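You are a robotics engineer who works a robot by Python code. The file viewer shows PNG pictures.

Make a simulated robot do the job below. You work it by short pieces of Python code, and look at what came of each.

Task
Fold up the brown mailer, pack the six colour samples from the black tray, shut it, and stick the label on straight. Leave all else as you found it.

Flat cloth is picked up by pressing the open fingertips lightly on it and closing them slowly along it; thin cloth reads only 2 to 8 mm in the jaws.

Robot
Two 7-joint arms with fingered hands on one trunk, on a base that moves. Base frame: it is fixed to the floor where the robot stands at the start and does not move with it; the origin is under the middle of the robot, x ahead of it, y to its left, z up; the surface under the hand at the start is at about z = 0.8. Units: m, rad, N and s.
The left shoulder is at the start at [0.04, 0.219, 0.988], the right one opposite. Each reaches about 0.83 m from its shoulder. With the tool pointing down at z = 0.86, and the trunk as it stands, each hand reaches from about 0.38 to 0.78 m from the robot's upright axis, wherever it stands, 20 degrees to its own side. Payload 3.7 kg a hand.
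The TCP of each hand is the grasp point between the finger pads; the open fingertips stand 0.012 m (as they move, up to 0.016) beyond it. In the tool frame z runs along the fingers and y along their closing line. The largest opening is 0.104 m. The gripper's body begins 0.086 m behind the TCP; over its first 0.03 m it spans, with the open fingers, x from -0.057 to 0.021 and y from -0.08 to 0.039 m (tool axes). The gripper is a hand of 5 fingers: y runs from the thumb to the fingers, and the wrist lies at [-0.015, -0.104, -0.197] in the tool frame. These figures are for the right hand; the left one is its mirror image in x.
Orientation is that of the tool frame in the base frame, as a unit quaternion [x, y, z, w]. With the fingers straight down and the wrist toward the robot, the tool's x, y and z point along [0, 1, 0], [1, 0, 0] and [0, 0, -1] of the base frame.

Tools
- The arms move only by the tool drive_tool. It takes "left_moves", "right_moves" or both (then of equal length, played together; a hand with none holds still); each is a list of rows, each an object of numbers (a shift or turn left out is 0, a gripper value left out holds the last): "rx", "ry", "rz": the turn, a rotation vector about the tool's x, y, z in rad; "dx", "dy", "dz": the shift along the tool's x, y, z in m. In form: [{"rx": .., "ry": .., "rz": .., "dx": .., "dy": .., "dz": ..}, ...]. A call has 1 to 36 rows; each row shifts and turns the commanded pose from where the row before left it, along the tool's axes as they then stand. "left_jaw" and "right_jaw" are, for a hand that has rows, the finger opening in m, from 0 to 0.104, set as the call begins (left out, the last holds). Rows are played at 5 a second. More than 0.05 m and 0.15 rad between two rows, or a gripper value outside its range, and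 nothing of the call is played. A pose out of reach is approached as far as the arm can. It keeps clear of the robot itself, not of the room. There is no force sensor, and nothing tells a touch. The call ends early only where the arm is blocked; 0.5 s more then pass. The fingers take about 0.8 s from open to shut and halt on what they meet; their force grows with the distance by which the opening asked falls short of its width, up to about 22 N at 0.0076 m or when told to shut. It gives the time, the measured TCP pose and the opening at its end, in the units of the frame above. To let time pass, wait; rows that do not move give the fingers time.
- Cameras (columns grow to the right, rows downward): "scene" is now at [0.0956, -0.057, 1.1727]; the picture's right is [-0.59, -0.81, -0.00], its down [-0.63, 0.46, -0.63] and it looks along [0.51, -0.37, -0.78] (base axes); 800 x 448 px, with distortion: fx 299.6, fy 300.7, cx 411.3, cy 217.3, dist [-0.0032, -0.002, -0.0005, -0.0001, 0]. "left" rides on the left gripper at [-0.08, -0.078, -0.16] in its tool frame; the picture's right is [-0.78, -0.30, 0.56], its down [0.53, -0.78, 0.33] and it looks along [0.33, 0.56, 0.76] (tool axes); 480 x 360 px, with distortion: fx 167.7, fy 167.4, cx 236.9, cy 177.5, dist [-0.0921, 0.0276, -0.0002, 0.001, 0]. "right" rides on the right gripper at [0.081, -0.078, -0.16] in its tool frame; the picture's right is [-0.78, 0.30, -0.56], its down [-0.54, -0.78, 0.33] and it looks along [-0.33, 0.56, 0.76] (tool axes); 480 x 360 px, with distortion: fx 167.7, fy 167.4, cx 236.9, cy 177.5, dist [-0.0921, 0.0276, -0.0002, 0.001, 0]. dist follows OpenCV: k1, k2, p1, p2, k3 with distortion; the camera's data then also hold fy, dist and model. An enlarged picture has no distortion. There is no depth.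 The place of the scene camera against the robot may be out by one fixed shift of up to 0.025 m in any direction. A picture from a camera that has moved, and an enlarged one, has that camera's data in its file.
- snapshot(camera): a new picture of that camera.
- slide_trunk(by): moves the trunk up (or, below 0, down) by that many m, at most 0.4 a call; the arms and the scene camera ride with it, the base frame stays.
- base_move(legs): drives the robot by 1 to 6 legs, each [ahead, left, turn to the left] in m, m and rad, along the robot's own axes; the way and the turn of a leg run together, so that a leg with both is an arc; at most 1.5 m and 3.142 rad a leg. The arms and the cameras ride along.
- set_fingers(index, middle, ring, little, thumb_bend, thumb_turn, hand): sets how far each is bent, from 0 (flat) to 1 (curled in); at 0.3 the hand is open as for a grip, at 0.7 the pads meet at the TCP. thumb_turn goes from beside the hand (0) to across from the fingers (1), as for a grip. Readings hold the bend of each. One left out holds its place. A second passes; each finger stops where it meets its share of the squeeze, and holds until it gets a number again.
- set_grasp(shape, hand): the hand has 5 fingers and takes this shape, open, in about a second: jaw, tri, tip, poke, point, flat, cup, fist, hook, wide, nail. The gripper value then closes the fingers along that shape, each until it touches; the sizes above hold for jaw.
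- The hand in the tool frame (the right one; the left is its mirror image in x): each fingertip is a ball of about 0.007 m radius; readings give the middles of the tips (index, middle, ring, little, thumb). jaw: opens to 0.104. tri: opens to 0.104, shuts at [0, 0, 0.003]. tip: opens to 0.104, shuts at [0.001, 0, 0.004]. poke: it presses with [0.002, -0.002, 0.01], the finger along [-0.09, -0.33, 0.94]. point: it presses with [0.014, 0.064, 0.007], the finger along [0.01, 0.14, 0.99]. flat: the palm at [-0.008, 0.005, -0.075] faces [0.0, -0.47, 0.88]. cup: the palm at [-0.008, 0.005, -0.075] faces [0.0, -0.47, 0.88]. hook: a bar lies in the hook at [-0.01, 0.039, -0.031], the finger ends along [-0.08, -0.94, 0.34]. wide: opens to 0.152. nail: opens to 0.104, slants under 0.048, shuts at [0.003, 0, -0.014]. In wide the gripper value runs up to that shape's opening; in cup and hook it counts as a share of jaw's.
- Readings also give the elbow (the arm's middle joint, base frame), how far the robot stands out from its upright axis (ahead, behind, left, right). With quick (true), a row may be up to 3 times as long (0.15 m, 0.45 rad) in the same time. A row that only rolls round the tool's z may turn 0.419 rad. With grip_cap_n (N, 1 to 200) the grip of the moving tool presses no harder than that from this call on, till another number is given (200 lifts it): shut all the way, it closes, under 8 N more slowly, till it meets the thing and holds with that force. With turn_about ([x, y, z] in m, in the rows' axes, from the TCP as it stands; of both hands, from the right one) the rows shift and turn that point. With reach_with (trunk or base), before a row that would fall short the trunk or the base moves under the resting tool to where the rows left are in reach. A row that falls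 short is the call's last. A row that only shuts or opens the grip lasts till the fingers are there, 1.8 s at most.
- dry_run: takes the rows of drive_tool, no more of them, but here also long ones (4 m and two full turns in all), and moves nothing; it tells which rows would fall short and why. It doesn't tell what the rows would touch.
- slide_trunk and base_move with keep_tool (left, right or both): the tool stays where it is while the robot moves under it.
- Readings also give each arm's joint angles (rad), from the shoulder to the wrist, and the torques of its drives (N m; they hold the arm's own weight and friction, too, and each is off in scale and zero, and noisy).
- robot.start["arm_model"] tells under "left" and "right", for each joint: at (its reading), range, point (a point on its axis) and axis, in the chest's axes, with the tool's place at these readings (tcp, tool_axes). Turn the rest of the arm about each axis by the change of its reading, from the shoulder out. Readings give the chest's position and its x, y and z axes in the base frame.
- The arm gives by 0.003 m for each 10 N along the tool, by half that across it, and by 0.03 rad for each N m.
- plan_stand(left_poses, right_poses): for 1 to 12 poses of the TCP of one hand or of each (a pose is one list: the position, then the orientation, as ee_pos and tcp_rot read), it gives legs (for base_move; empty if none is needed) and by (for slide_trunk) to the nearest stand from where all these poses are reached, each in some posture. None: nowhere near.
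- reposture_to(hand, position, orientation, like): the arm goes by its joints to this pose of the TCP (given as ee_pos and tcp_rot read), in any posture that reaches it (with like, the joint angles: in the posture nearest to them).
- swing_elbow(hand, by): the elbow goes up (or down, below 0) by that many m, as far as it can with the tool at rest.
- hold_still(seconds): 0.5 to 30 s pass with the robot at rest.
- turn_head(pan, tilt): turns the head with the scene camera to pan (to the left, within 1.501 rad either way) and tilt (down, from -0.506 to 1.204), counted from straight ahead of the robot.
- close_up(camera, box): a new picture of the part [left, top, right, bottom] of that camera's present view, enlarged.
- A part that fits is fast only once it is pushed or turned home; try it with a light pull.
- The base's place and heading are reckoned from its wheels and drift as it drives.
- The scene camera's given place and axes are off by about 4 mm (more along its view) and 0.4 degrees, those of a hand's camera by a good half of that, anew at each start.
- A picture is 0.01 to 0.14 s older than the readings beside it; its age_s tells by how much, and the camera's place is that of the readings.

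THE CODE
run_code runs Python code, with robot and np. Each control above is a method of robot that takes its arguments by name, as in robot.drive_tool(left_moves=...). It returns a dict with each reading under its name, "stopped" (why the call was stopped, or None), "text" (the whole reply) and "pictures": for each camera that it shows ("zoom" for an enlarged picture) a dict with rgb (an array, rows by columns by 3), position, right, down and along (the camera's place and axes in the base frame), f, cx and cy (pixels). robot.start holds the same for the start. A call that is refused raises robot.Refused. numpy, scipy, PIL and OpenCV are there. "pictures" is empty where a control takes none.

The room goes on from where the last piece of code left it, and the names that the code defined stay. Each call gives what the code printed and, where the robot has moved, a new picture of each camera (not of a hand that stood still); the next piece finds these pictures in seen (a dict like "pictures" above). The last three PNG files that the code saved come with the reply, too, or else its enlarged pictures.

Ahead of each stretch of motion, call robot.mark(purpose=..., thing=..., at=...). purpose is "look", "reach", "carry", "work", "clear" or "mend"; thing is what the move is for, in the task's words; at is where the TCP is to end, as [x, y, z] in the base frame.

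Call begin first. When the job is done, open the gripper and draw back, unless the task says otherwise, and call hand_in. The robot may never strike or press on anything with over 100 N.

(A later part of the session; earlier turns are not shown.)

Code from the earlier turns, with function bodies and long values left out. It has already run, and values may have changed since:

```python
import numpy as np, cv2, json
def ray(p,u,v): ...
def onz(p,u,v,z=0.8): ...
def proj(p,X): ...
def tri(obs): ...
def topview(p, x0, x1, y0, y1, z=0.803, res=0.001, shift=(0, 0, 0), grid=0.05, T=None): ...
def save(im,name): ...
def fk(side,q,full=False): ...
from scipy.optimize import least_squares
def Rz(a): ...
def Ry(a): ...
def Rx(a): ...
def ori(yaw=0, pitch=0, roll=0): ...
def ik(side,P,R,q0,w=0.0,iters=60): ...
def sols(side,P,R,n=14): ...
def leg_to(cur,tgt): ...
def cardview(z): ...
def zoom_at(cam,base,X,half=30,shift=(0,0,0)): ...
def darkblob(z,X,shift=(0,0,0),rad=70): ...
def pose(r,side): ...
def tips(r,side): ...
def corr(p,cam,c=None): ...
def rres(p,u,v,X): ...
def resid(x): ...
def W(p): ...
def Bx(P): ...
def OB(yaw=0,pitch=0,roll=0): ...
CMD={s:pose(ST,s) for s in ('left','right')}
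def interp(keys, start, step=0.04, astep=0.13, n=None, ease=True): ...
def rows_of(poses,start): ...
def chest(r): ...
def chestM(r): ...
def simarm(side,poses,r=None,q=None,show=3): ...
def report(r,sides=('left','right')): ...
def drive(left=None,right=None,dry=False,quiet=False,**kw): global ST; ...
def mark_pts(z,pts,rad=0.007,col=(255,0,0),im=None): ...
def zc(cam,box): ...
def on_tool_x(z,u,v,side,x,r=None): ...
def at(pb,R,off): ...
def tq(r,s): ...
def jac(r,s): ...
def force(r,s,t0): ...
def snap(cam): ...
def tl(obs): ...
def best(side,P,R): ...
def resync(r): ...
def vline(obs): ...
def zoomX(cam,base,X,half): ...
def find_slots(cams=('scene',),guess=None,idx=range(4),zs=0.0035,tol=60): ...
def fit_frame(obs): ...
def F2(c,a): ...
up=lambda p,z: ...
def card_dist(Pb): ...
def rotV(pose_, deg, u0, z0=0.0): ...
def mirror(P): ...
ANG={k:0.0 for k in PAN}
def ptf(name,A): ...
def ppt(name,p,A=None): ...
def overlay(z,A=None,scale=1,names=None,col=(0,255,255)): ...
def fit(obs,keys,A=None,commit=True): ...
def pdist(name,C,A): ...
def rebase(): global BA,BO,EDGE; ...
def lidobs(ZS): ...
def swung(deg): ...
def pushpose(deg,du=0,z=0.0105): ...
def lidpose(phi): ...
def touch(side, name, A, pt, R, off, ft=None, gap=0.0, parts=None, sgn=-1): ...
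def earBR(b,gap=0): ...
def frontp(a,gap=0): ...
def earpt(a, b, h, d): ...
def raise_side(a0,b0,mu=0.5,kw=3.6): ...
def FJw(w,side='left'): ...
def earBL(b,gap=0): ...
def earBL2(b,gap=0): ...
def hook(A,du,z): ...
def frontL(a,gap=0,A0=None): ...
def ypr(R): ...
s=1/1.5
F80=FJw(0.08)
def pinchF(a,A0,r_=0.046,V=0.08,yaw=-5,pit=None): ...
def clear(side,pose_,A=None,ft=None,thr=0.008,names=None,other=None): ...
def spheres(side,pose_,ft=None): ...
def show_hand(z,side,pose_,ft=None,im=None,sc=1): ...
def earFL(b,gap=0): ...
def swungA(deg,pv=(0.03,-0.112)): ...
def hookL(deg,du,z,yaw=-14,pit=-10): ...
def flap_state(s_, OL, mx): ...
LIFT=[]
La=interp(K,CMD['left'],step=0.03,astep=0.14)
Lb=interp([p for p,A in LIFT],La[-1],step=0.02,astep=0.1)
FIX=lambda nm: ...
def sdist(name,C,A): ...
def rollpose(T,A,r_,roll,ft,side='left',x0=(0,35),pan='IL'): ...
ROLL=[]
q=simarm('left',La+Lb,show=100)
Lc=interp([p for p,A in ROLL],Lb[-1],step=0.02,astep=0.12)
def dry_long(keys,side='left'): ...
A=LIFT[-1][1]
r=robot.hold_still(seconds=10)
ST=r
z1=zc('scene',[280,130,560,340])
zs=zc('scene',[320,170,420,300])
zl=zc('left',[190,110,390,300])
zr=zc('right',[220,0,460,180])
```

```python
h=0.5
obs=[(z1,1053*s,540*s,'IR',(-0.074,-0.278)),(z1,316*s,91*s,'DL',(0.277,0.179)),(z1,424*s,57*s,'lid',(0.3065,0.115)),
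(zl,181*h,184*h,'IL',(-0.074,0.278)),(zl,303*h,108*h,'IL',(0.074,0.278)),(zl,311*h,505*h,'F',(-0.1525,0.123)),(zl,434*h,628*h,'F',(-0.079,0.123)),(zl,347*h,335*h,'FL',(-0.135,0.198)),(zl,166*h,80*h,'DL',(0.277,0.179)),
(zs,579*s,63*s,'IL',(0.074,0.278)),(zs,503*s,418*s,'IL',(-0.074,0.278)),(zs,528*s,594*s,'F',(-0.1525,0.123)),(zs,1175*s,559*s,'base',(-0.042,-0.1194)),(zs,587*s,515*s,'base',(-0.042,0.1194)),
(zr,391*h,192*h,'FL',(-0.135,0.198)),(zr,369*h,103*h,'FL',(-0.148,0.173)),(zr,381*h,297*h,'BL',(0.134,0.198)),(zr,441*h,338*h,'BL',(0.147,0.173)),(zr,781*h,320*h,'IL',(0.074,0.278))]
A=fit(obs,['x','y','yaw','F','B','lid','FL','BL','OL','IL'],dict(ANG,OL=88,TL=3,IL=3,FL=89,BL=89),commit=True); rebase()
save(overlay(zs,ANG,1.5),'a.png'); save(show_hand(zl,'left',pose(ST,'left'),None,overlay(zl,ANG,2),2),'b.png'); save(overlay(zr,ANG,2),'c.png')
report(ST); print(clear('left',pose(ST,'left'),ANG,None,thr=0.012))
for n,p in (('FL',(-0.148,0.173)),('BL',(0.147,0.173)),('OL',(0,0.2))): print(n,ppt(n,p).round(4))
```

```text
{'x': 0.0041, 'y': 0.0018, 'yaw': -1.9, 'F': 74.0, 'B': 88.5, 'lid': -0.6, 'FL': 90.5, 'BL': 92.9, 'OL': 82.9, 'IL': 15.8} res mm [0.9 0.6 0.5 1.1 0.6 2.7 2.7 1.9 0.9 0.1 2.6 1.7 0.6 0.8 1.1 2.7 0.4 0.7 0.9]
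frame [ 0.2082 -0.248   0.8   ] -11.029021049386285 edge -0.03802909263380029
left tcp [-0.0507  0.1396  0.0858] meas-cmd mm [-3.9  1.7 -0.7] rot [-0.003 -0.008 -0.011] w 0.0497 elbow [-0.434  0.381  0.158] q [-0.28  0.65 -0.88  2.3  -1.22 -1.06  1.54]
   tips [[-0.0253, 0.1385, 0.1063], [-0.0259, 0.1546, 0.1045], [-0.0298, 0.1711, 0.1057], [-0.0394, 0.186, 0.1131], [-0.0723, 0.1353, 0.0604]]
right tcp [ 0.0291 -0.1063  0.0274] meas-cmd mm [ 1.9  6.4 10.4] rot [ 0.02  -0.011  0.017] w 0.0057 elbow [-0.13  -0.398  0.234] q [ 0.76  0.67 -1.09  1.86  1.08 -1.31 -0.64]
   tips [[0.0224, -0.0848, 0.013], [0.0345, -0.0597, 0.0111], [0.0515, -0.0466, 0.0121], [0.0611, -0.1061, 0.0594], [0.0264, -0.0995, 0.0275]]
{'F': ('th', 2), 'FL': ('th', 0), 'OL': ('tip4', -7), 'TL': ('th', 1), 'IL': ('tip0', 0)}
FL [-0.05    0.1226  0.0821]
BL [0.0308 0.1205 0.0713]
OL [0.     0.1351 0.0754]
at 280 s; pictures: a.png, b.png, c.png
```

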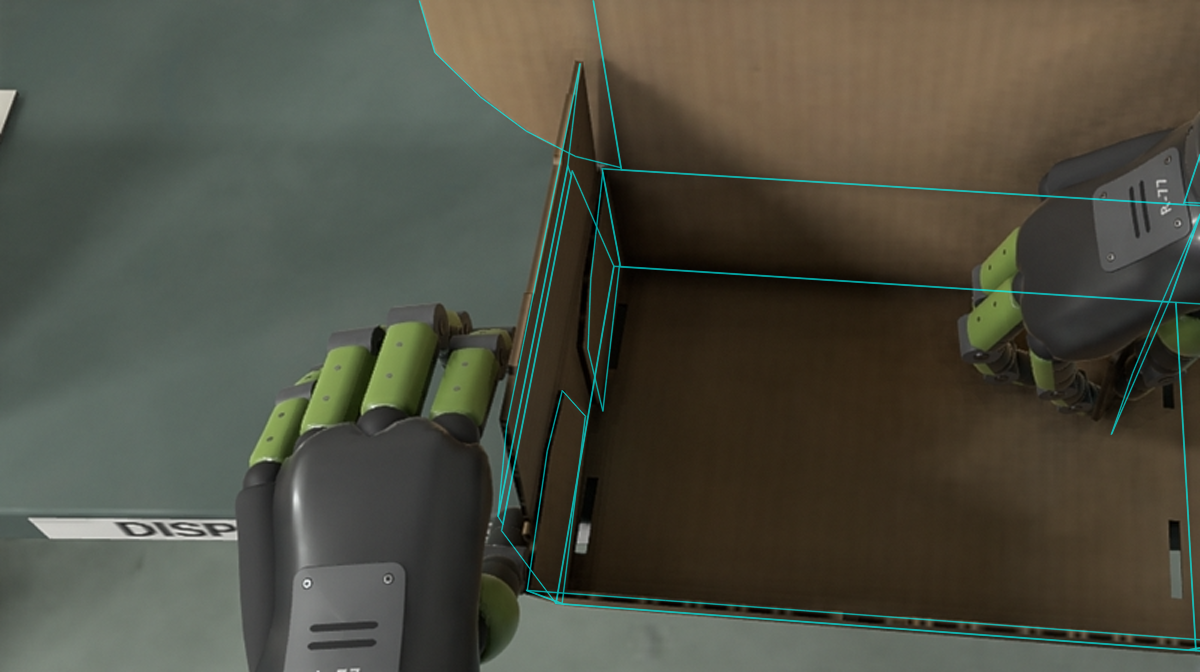

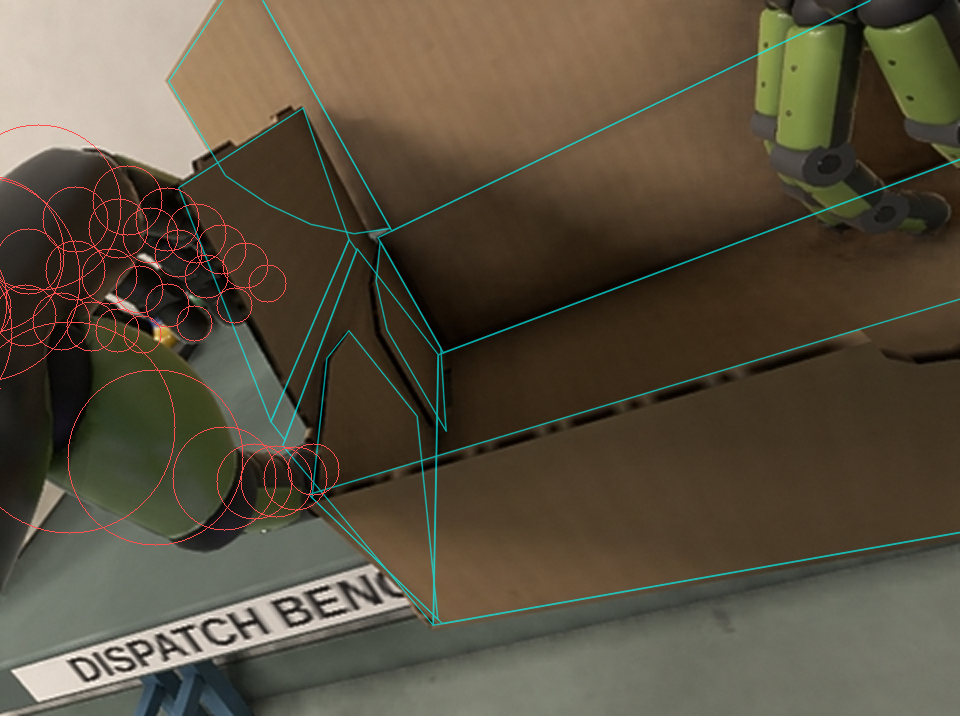

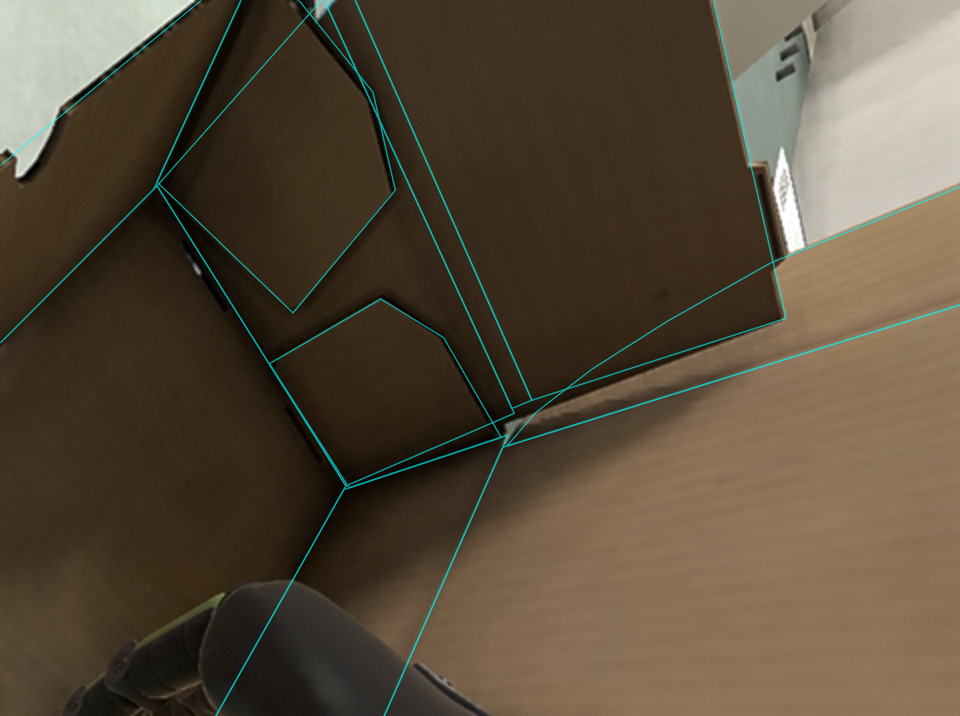

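```python
ANG.update(OL=91,TL=1,IL=1,FL=90,BL=90)
ROLL=[]
for T,F_,OL,ts,r_,rol in [((-0.086,0.140,0.051),74,87,24,0.030,-5),((-0.107,0.133,0.046),74,87,30,0.029,0),((-0.105,0.112,0.045),75,87,40,0.030,4),((-0.089,0.108,0.045),88,88,50,0.032,7)]:
    A=dict(ANG,F=F_,OL=OL,TL=ts*0.52,IL=ts*0.48)
    p,c=rollpose(T,A,r_,rol,F80); ROLL.append((p,A))
    print(ts,'c %.2f'%c,ypr(p[1]),'ix',Bx(p[0]+p[1]@np.array(F80[0])).round(3),clear('left',p,A,F80,thr=0.008))
Lc=interp([p for p,A in ROLL],CMD['left'],step=0.014,astep=0.09); print(len(Lc))
t=robot.dry_run(left_moves=rows_of(Lc,CMD['left']))['text']; print(t[:200])
if t.startswith('every'):
    robot.mark(purpose='work',thing='left inner wall: start the roll, thumb holds the front wall upright',at=Lc[-1][0].tolist())
    r=drive(Lc,None,left_jaw=0.08); report(r,('right',))
    zs=zc('scene',[320,170,420,300]); zr=zc('right',[220,0,460,180]); zl=zc('left',[190,110,390,300]); A=ROLL[-1][1]
    save(overlay(zs,A,1.5),'a.png'); save(overlay(zr,A,2),'b.png'); save(overlay(zl,A,2),'c.png')
```

```text
24 c 0.00 [-11.1  42.   -5. ] ix [-0.016  0.126  0.114] {'OL': ('tip4', 4), 'IL': ('tip0', 0)}
30 c 0.00 [-3.8 45.2  0. ] ix [-0.04   0.123  0.112] {'IL': ('tip0', 0)}
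40 c 0.00 [12.6 45.8  4. ] ix [-0.037  0.116  0.111] {'F': ('tip4', 5), 'IL': ('tip0', 0)}
50 c 0.00 [11.2 45.   7. ] ix [-0.019  0.107  0.11 ] {'F': ('tip4', -1), 'IL': ('tip0', 0)}
11
every row is in reach
left fingertips at the last pose, as now bent (base frame): [[0.198, -0.137, 0.899], [0.198, -0.12, 0.901], [0.195, -0.104, 0.906], [0.188, -0.091, 0.917], [0.151, -0.125, 0.854]
t 282.7
left tcp [-0.0612  0.1124  0.0803] meas-cmd mm [-4.7  2.4 -0. ] rot [-0.008 -0.011  0.007] w 0.0799 elbow [-0.444  0.312  0.127] q [-0.3   0.41 -0.95  2.21 -1.39 -1.18  1.25]
   tips [[-0.026, 0.1104, 0.1091], [-0.0281, 0.1275, 0.1115], [-0.0326, 0.1415, 0.1178], [-0.0465, 0.1533, 0.1259], [-0.0932, 0.1103, 0.0435]]
right tcp [ 0.0302 -0.1068  0.0266] meas-cmd mm [3.  5.9 9.6] rot [ 0.022 -0.01   0.009] w 0.0058 elbow [-0.13  -0.398  0.231] q [ 0.76  0.67 -1.09  1.86  1.08 -1.3  -0.63]
   tips [[0.0236, -0.0852, 0.0122], [0.0375, -0.0597, 0.0108], [0.0531, -0.0473, 0.0114], [0.0622, -0.1069, 0.0585], [0.0276, -0.0999, 0.0267]]
at 283 s; pictures: scene, left, a.png, b.png, c.png
```

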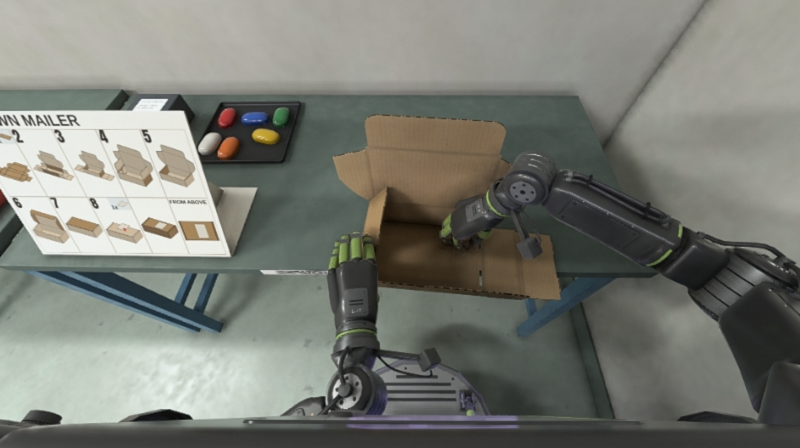

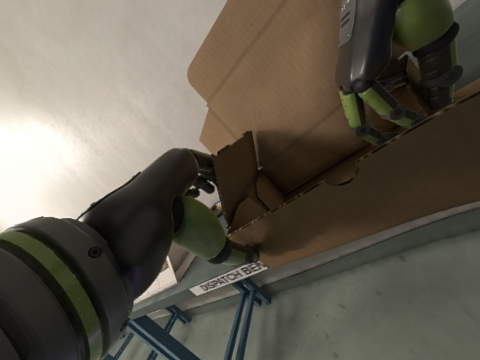

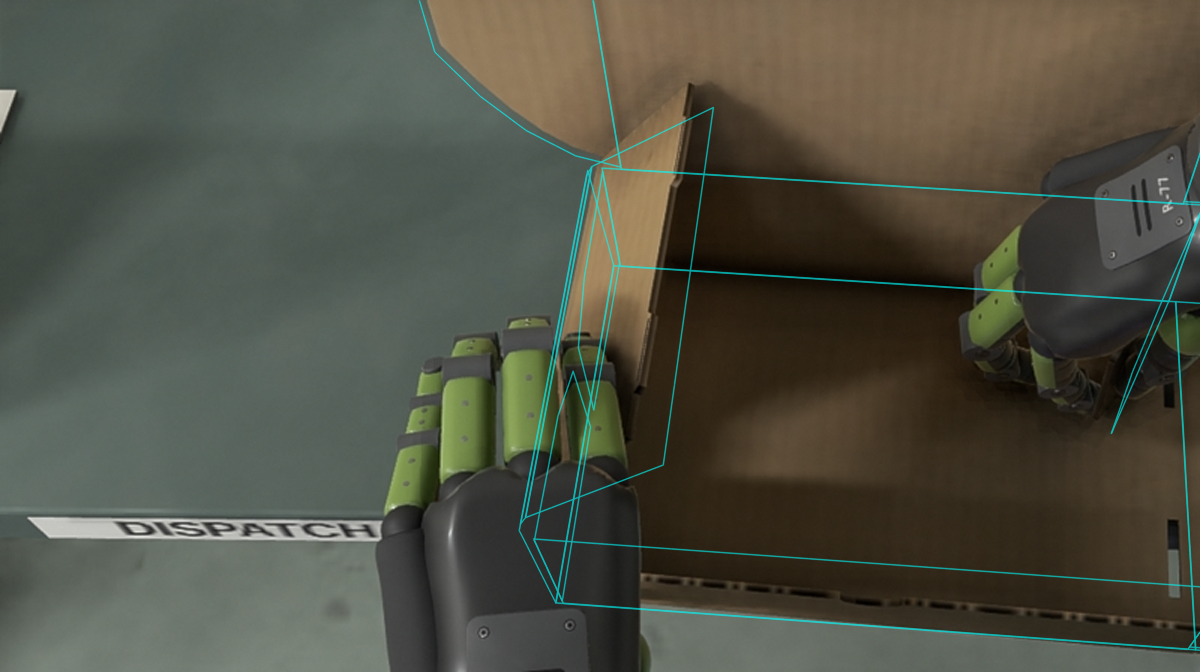

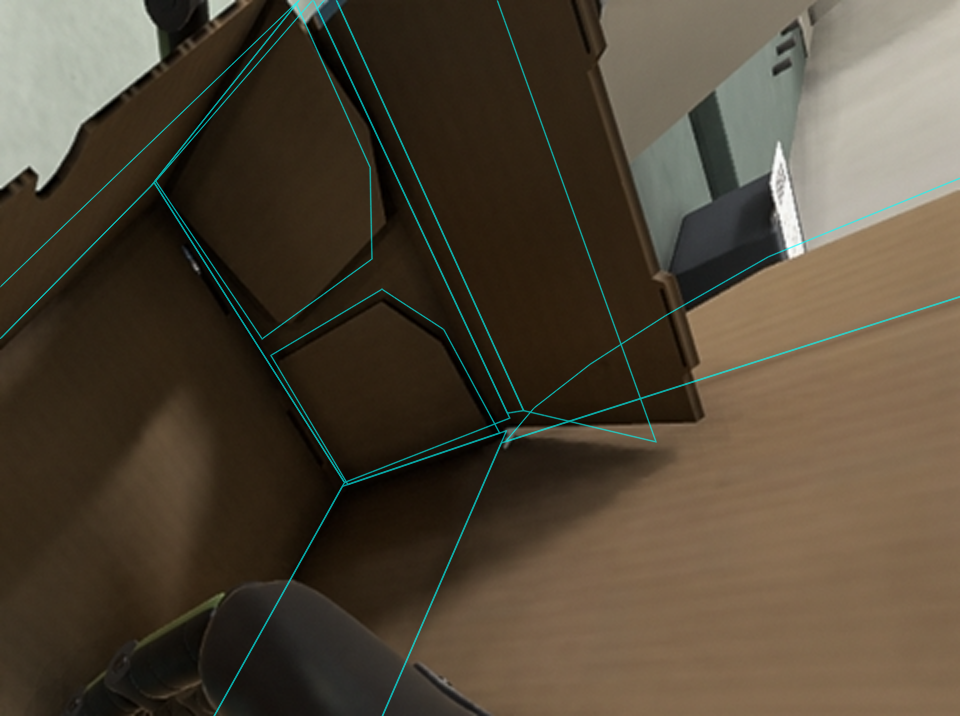

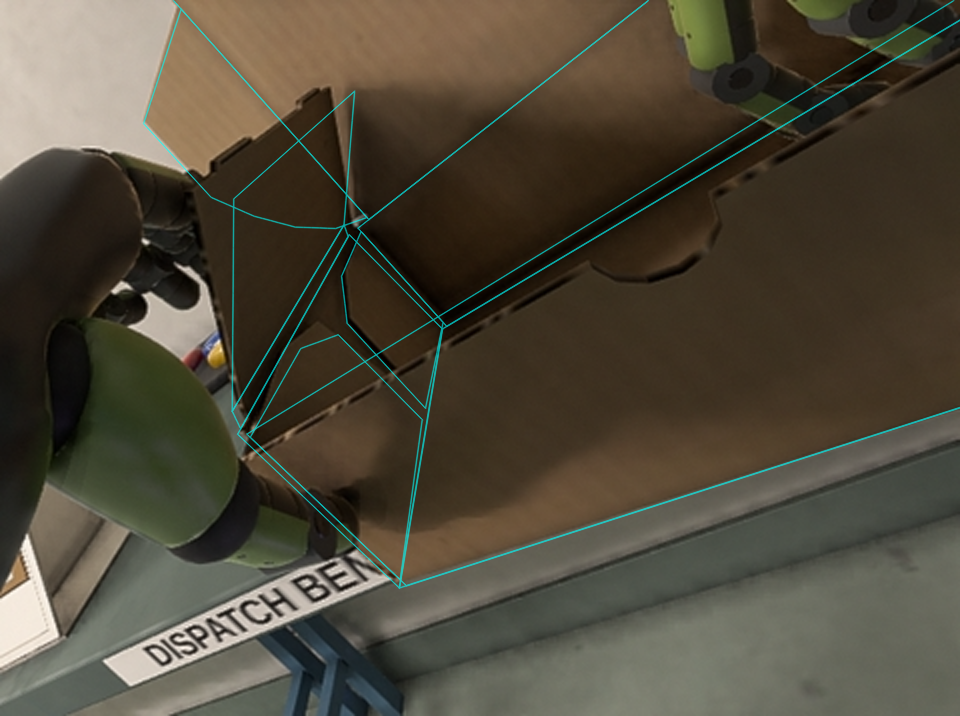

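```python
obs=[(zs,690*s,84*s,'IL',(0.074,0.278)),(zs,1175*s,558*s,'base',(-0.042,-0.1194)),(zs,441*s,50*s,'DL',(0.22,0.179)),
(zr,703*h,419*h,'IL',(0.074,0.278)),(zr,385*h,227*h,'FL',(-0.135,0.198)),(zr,372*h,136*h,'FL',(-0.148,0.173)),(zr,384*h,301*h,'BL',(0.134,0.198)),(zr,444*h,341*h,'BL',(0.147,0.173)),
(zl,195*h,184*h,'IL',(-0.074,0.278)),(zl,330*h,90*h,'IL',(0.074,0.278)),(zl,245*h,455*h,'F',(-0.1525,0.123)),(zl,399*h,585*h,'F',(-0.079,0.123)),(zl,319*h,321*h,'FL',(-0.135,0.198)),(zl,234*h,408*h,'IL',(-0.0765,0.207)),(zl,144*h,120*h,'DL',(0.277,0.179))]
A=fit(obs,['x','y','yaw','F','B','lid','FL','BL','OL','IL'],dict(ANG,OL=88,TL=18,IL=18,F=81),commit=True); rebase()
save(overlay(zs,ANG,1.5),'a.png'); save(show_hand(zl,'left',pose(ST,'left'),None,overlay(zl,ANG,2),2),'b.png'); save(overlay(zr,ANG,2),'c.png')
report(ST); print(clear('left',pose(ST,'left'),ANG,None,thr=0.012)); print(ST['left_fingertips'])
```

```text
{'x': 0.0013, 'y': -0.0009, 'yaw': -0.4, 'F': 80.2, 'B': 87.7, 'lid': 2.0, 'FL': 91.0, 'BL': 93.1, 'OL': 88.7, 'IL': 20.9} res mm [1.1 0.3 1.  0.5 0.2 1.1 0.4 0.4 2.  1.5 1.9 3.4 1.5 1.1 0.6]
frame [ 0.2092 -0.2491  0.8   ] -11.47365045665234 edge -0.039293025467031596
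left tcp [-0.0633  0.1128  0.0803] meas-cmd mm [-4.8  2.4 -0. ] rot [-0.008 -0.011  0.007] w 0.0799 elbow [-0.448  0.309  0.127] q [-0.3   0.41 -0.95  2.21 -1.39 -1.18  1.25]
   tips [[-0.0282, 0.111, 0.1091], [-0.0304, 0.1281, 0.1115], [-0.035, 0.1421, 0.1178], [-0.049, 0.1537, 0.1259], [-0.0953, 0.1104, 0.0435]]
right tcp [ 0.0298 -0.1057  0.0266] meas-cmd mm [3.  6.  9.6] rot [ 0.022 -0.01   0.009] w 0.0058 elbow [-0.128 -0.399  0.231] q [ 0.76  0.67 -1.09  1.86  1.08 -1.3  -0.63]
   tips [[0.023, -0.0842, 0.0122], [0.0367, -0.0586, 0.0108], [0.0522, -0.046, 0.0114], [0.0618, -0.1056, 0.0585], [0.0271, -0.0989, 0.0267]]
{'F': ('tip4', 0), 'FL': ('tip4', 6), 'IL': ('tip0', -3)}
[[-0.0058, 0.045, 0.0035], [0.0115, 0.0463, 0.0042], [0.0268, 0.0485, -0.0002], [0.0419, 0.0452, -0.0127], [0.0002, -0.0487, 0.0033]]
at 283 s; pictures: a.png, b.png, c.png
```

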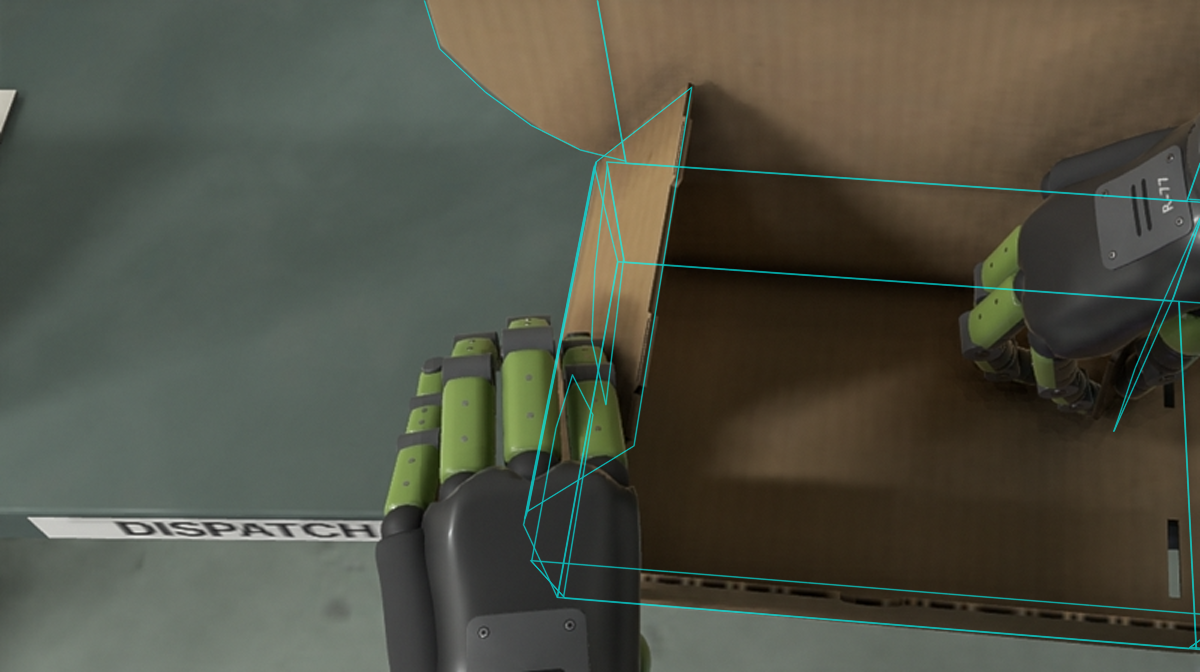

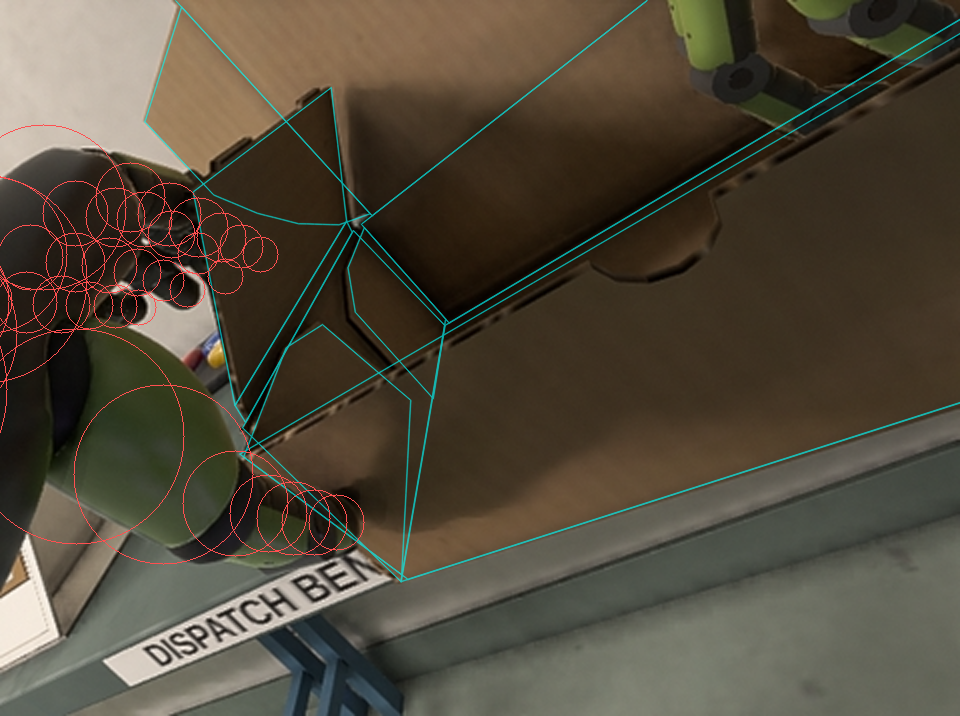

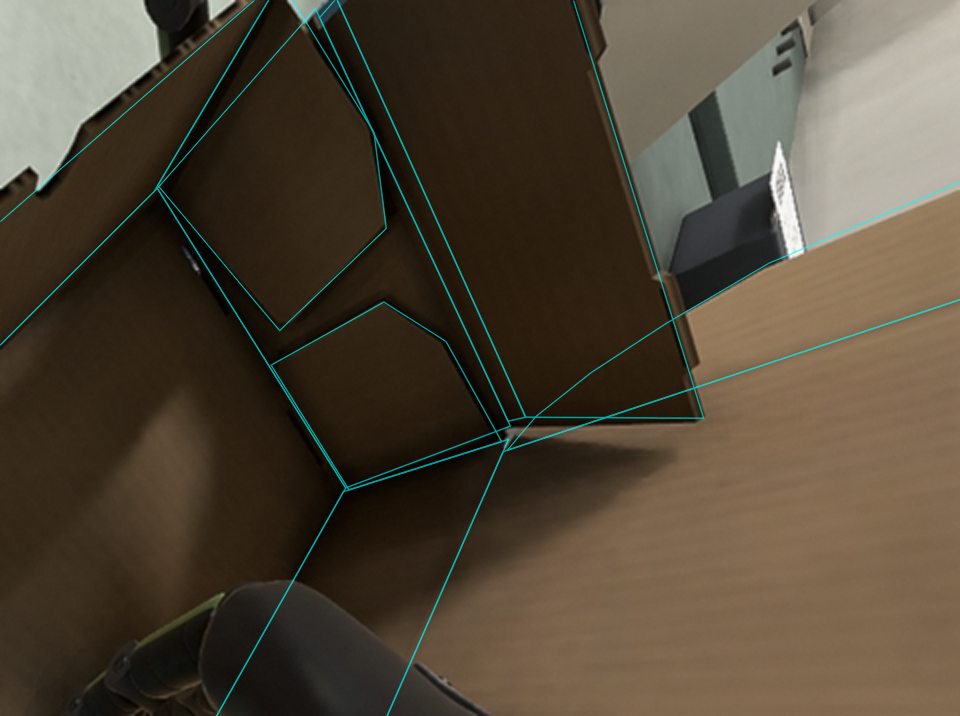

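```python
def rollpose2(T,A,r_,roll,ft,side='left',x0=(0,35),pan='IL'):
    LT=np.array(ft[4]); sg=1 if side=='left' else -1
    def f(x):
        p=at(T,OB(x[0],x[1],roll),LT); C,rad,nm=spheres(side,p,ft); m=[nm.index('tip%d'%i) for i in range(3)]
        d,L=sdist(pan,C[m],A); d=d-rad[m]; w=np.exp(-d/0.0005); w/=w.sum()
        return [1000*(w@d),1000*(sg*L[0,1]-0.207-r_)]
    o=least_squares(f,x0); return at(T,OB(o.x[0],o.x[1],roll),LT),o.cost
ROLL=[]
for T,ts,r_,rol in [((-0.086,0.108,0.045),52,0.034,7),((-0.086,0.107,0.045),68,0.038,9),((-0.0865,0.107,0.045),84,0.043,11),((-0.087,0.107,0.045),99,0.049,13),((-0.0875,0.107,0.045),114,0.056,14)]:
    A=dict(ANG,F=88,OL=89,TL=ts*0.52,IL=ts*0.48)
    p,c=rollpose2(T,A,r_,rol,F80); ROLL.append((p,A))
    print(ts,'c %.2f'%c,ypr(p[1]),[Bx(p[0]+p[1]@np.array(F80[i])).round(3).tolist() for i in range(3)],clear('left',p,A,F80,thr=0.008,other=spheres('right',pose(ST,'right'))))
Lc=interp([p for p,A in ROLL],CMD['left'],step=0.012,astep=0.09); print(len(Lc))
t=robot.dry_run(left_moves=rows_of(Lc,CMD['left']))['text']; print(t[:200])
if t.startswith('every'):
    robot.mark(purpose='work',thing='left inner wall: roll it over the ears',at=Lc[-1][0].tolist())
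    r=drive(Lc,None); report(r,('right',))
    zs=zc('scene',[320,170,420,300]); zr=zc('right',[220,0,460,180]); zl=zc('left',[190,110,390,300]); A=ROLL[-1][1]
    save(overlay(zs,A,1.5),'a.png'); save(overlay(zr,A,2),'b.png'); save(overlay(zl,A,2),'c.png')
```

```text
52 c 0.00 [ 7.5 45.2  7. ] [[-0.017, 0.103, 0.11], [-0.019, 0.12, 0.112], [-0.024, 0.136, 0.117]] {'F': ('tip4', -4), 'FL': ('tip4', 7), 'IL': ('tip0', 0)}
68 c 0.00 [ 0.  40.8  9. ] [[-0.013, 0.092, 0.104], [-0.013, 0.108, 0.107], [-0.016, 0.125, 0.112]] {'F': ('tip4', -4), 'FL': ('tip4', 8), 'IL': ('tip0', 0)}
84 c 0.00 [-7.6 33.8 11. ] [[-0.01, 0.081, 0.095], [-0.007, 0.097, 0.098], [-0.007, 0.114, 0.104]] {'F': ('tip4', -3), 'IL': ('tip0', 0)}
99 c 0.00 [-13.7  25.2  13. ] [[-0.006, 0.072, 0.082], [-0.002, 0.088, 0.085], [-0.0, 0.104, 0.093]] {'F': ('tip4', -3), 'IL': ('tip0', 0)}
114 c 0.00 [-19.2  16.   14. ] [[-0.005, 0.066, 0.068], [0.001, 0.081, 0.071], [0.005, 0.096, 0.079]] {'F': ('tip4', -2), 'IL': ('tip1', 0)}
10
every row is in reach
left fingertips at the last pose, as now bent (base frame): [[0.215, -0.183, 0.867], [0.225, -0.169, 0.871], [0.232, -0.156, 0.879], [0.232, -0.143, 0.894], [0.143, -0.125, 0.843
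t 285.2
left tcp [-0.0481  0.0891  0.0601] meas-cmd mm [-2.3  0.6  0.1] rot [-0.003 -0.007  0.   ] w 0.08 elbow [-0.349  0.357  0.135] q [ 0.05  0.56 -0.94  2.38 -0.35 -1.29  0.58]
   tips [[-0.009, 0.0672, 0.0678], [-0.0018, 0.0815, 0.0735], [0.0032, 0.0953, 0.0801], [0.0007, 0.1084, 0.0952], [-0.0899, 0.1073, 0.0437]]
right tcp [ 0.0299 -0.1059  0.0265] meas-cmd mm [3.1 5.8 9.5] rot [ 0.024 -0.009  0.009] w 0.0058 elbow [-0.128 -0.399  0.231] q [ 0.76  0.67 -1.09  1.86  1.08 -1.3  -0.63]
   tips [[0.0232, -0.0844, 0.0122], [0.0368, -0.0587, 0.0108], [0.0523, -0.0461, 0.0114], [0.0619, -0.1058, 0.0584], [0.0256, -0.0991, 0.0259]]
at 285 s; pictures: scene, left, a.png, b.png, c.png
```

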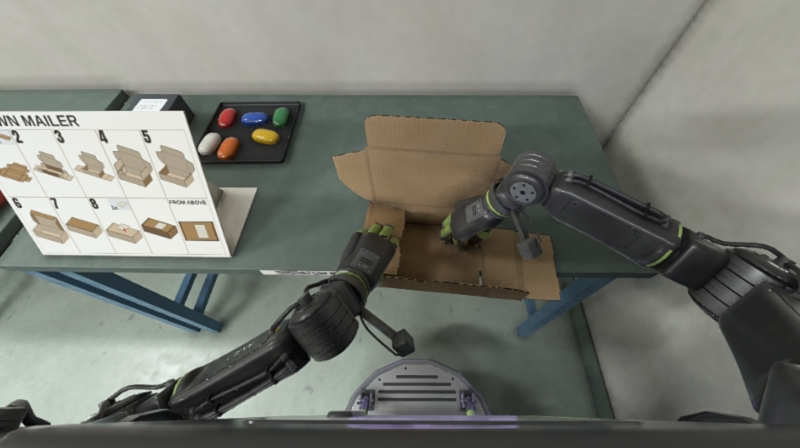

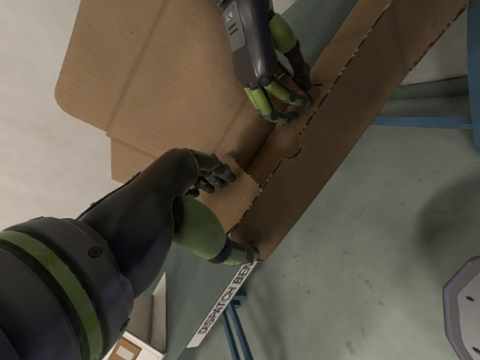

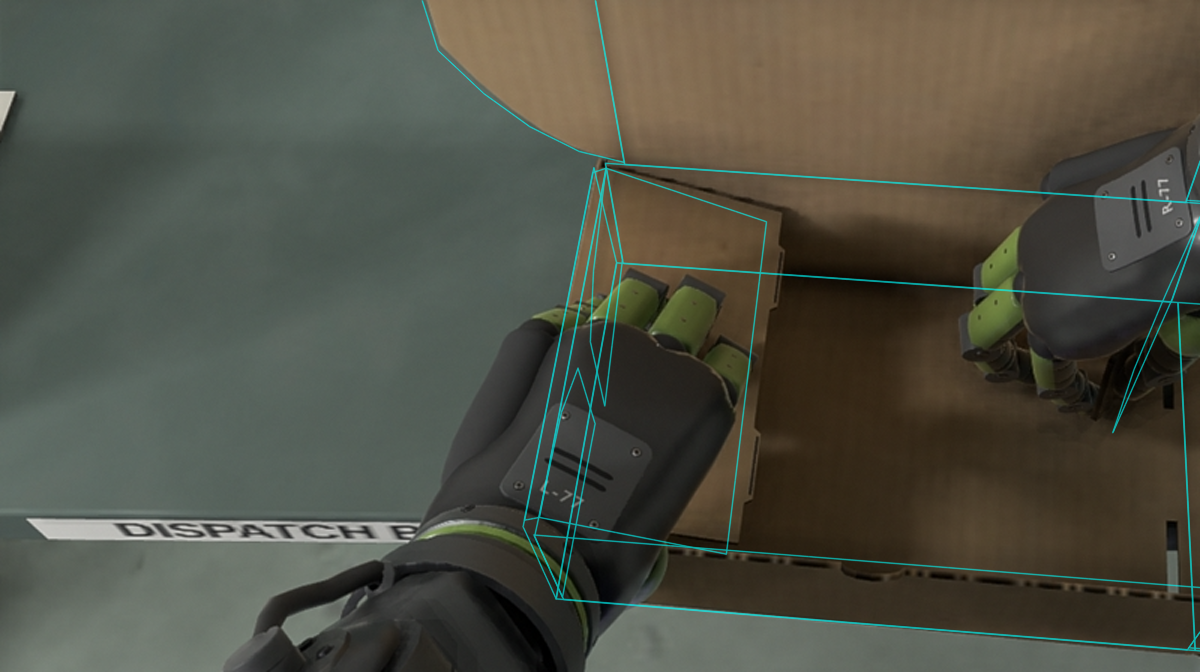

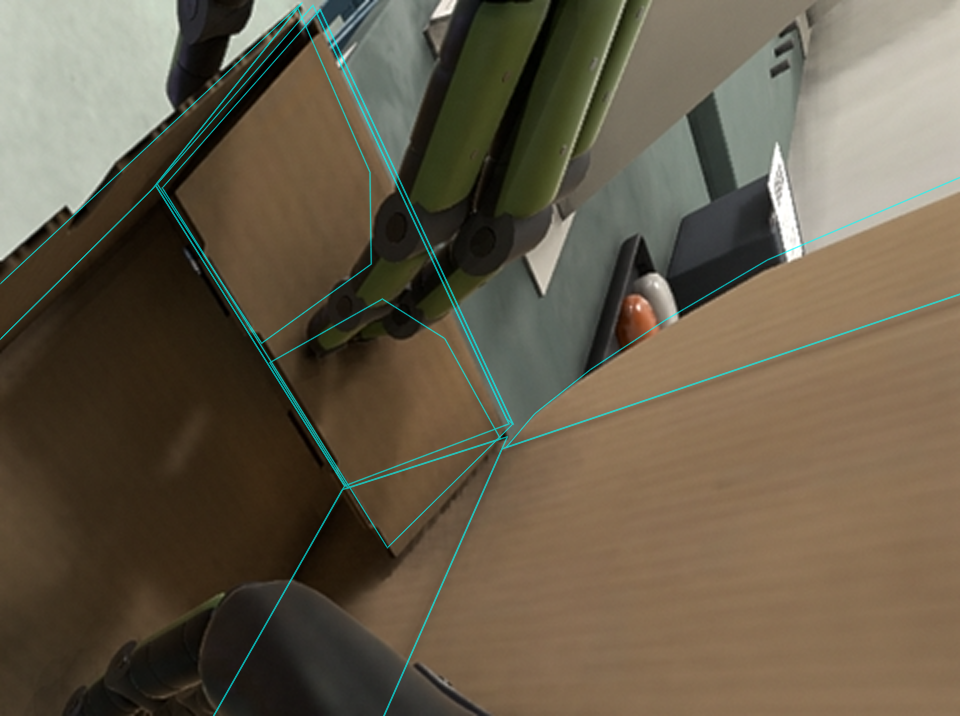

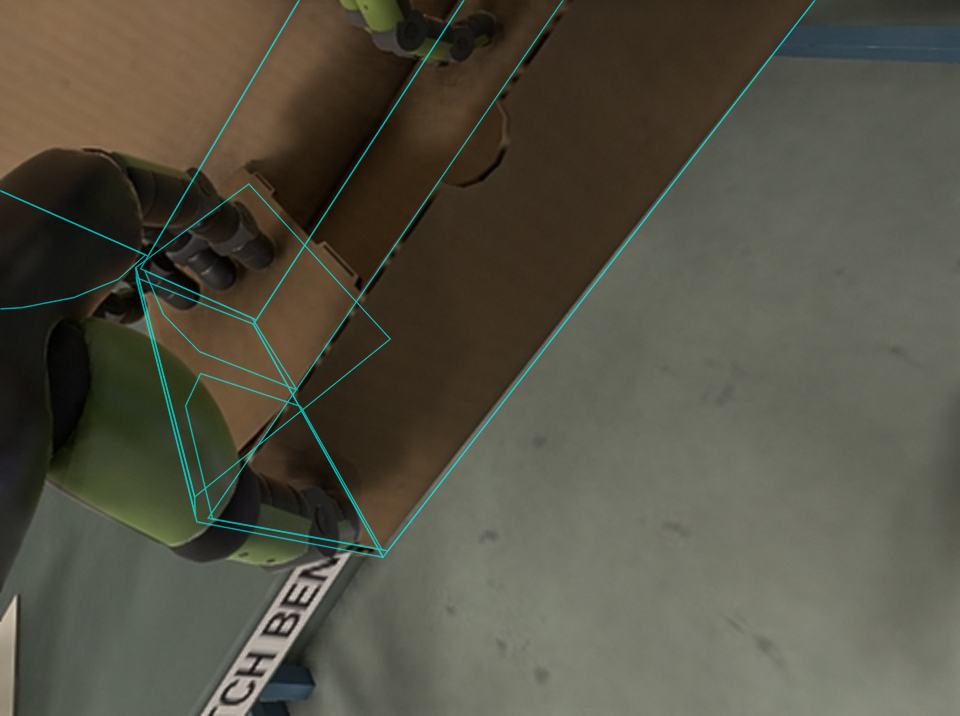

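```python
obs=[(zs,783*s,210*s,'IL',(0.074,0.278)),(zs,739*s,544*s,'IL',(-0.074,0.278)),(zr,394*h,555*h,'IL',(0.074,0.278)),(zr,174*h,194*h,'IL',(-0.074,0.278)),(zr,314*h,24*h,'IL',(-0.0765,0.207)),(zs,601*s,161*s,'IL',(0.0765,0.207))]
A=fit(obs,['OL','IL'],dict(ROLL[-1][1],F=87),commit=True)
pm=Bx(CMD['left'][0]+CMD['left'][1]@np.array(F80[1])); print(pm)
Fo=[*F80[:4],[0,-0.066,0.001]]
SW=[]
for yaw,pit,rol in [(-30,13,14),(-45,11,12),(-60,10,8),(-75,9,4),(-88,8,0)]:
    p=at(pm+np.array([0.0,-0.002,-0.003])*(abs(yaw)-19)/69,OB(yaw,pit,rol),F80[1]); SW.append(p)
    C,rad,nm=spheres('left',p,Fo); m=[nm.index('tip%d'%i) for i in range(4)]; d,L=sdist('IL',C[m],ANG)
    print(yaw,'gap',((d-rad[m])*1000).round(1),'r',(L[:,1]-0.207).round(3),'th',C[-1].round(3),clear('left',p,dict(ANG,F=82,OL=80,IL=ANG['IL']+10),Fo,thr=0.012,names=['F','FL','OL','TL','lid','DL','B'],other=spheres('right',pose(ST,'right'))))
Ls=interp(SW,CMD['left'],step=0.02,astep=0.14); print(len(Ls)); simarm('left',Ls); drive(Ls,None,dry=True)
```

```text
{'OL': 90.9, 'IL': 46.9} res mm [2.6 1.3 2.  4.  2.3 5.2]
[0.0007 0.0812 0.0715]
-30 gap [-4.8 -5.2 -1.8 10.5] r [0.053 0.039 0.023 0.009] th [-0.098  0.132  0.047] {'F': ('th', 2), 'FL': ('th', 2), 'OL': ('tip4', 10)}
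-45 gap [-5.5 -5.7 -2.1 10.2] r [0.051 0.039 0.026 0.013] th [-0.083  0.154  0.05 ] {'OL': ('th', 2), 'TL': ('th', 3)}
-60 gap [-5.8 -6.2 -2.8  9.3] r [0.049 0.04  0.03  0.019] th [-0.063  0.173  0.052] {}
-75 gap [-6.4 -6.7 -3.3  8.8] r [0.045 0.04  0.034 0.026] th [-0.038  0.185  0.054] {}
-88 gap [-6.8 -7.1 -3.7  8.4] r [0.041 0.041 0.039 0.034] th [-0.014  0.191  0.056] {}
10
left 0 err 0.0000 marg 0.15 elbow [-0.338  0.372  0.146] card 0.332 [ 0.1   0.59 -0.93  2.37 -0.24 -1.26  0.54]
left 3 err 0.0000 marg 0.19 elbow [-0.304  0.444  0.213] card 0.300 [ 0.31  0.87 -0.93  2.32  0.36 -0.93  0.26]
left 6 err 0.0001 marg 0.41 elbow [-0.26   0.471  0.273] card 0.239 [ 0.67  0.99 -1.13  2.1   1.2  -0.71 -0.41]
left 9 err 0.0000 marg 0.68 elbow [-0.218  0.453  0.277] card 0.192 [ 0.84  0.89 -1.18  1.84  1.71 -0.96 -0.96]
every row is in reach
left fingertips at the last pose, as now bent (base frame): [[0.208, -0.167, 0.868], [0.224, -0.172, 0.868], [0.24, -0.174, 0.872], [0.255, -0.173, 0.886], [0.229, -0.076, 0.856]]
at 285 s; pictures: scene
```

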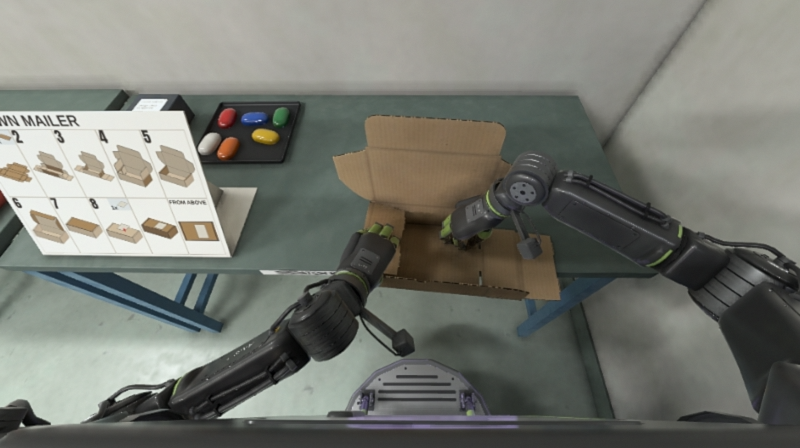

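```python
robot.mark(purpose='work',thing='left inner wall: bring the thumb round to the outer wall',at=Ls[-1][0].tolist())
r=robot.set_fingers(thumb_bend=0.16,hand='left'); ST=r; print(r['left_fingertips'],r['left_bend'])
zr0=zc('right',[220,0,460,180])
r=drive(Ls,None); print(r['left_fingertips'],r['left_bend'])
zs=zc('scene',[320,170,420,300]); zr=zc('right',[220,0,460,180]); zl=zc('left',[150,130,350,320]); A=ANG
save(overlay(zs,A,1.5),'a.png'); save(overlay(zr,A,2),'b.png'); save(overlay(zl,A,2),'c.png')
```

```text
[[-0.0058, 0.045, 0.0035], [0.011, 0.0475, 0.0025], [0.0268, 0.0485, -0.0002], [0.0417, 0.0455, -0.0134], [0.0037, -0.0699, -0.0032]] [0.4, 0.39, 0.39, 0.41, 0.1, 0.99]
t 288.5
left tcp [-0.013   0.1261  0.0656] meas-cmd mm [-1.1  0.2 -0.3] rot [-0.007 -0.     0.001] w 0.1019 elbow [-0.222  0.453  0.275] q [ 0.82  0.9  -1.16  1.85  1.72 -0.96 -0.96]
   tips [[-0.0172, 0.0809, 0.0687], [-0.0008, 0.0798, 0.0697], [0.0155, 0.0791, 0.0729], [0.0298, 0.0827, 0.0866], [-0.0118, 0.1958, 0.0586]]
[[-0.0058, 0.045, 0.0035], [0.0105, 0.0468, 0.0028], [0.0268, 0.0485, -0.0002], [0.0412, 0.0475, -0.0142], [0.0037, -0.0699, -0.0032]] [0.4, 0.4, 0.39, 0.4, 0.1, 0.99]
at 288 s; pictures: scene, left, a.png, b.png, c.png
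```

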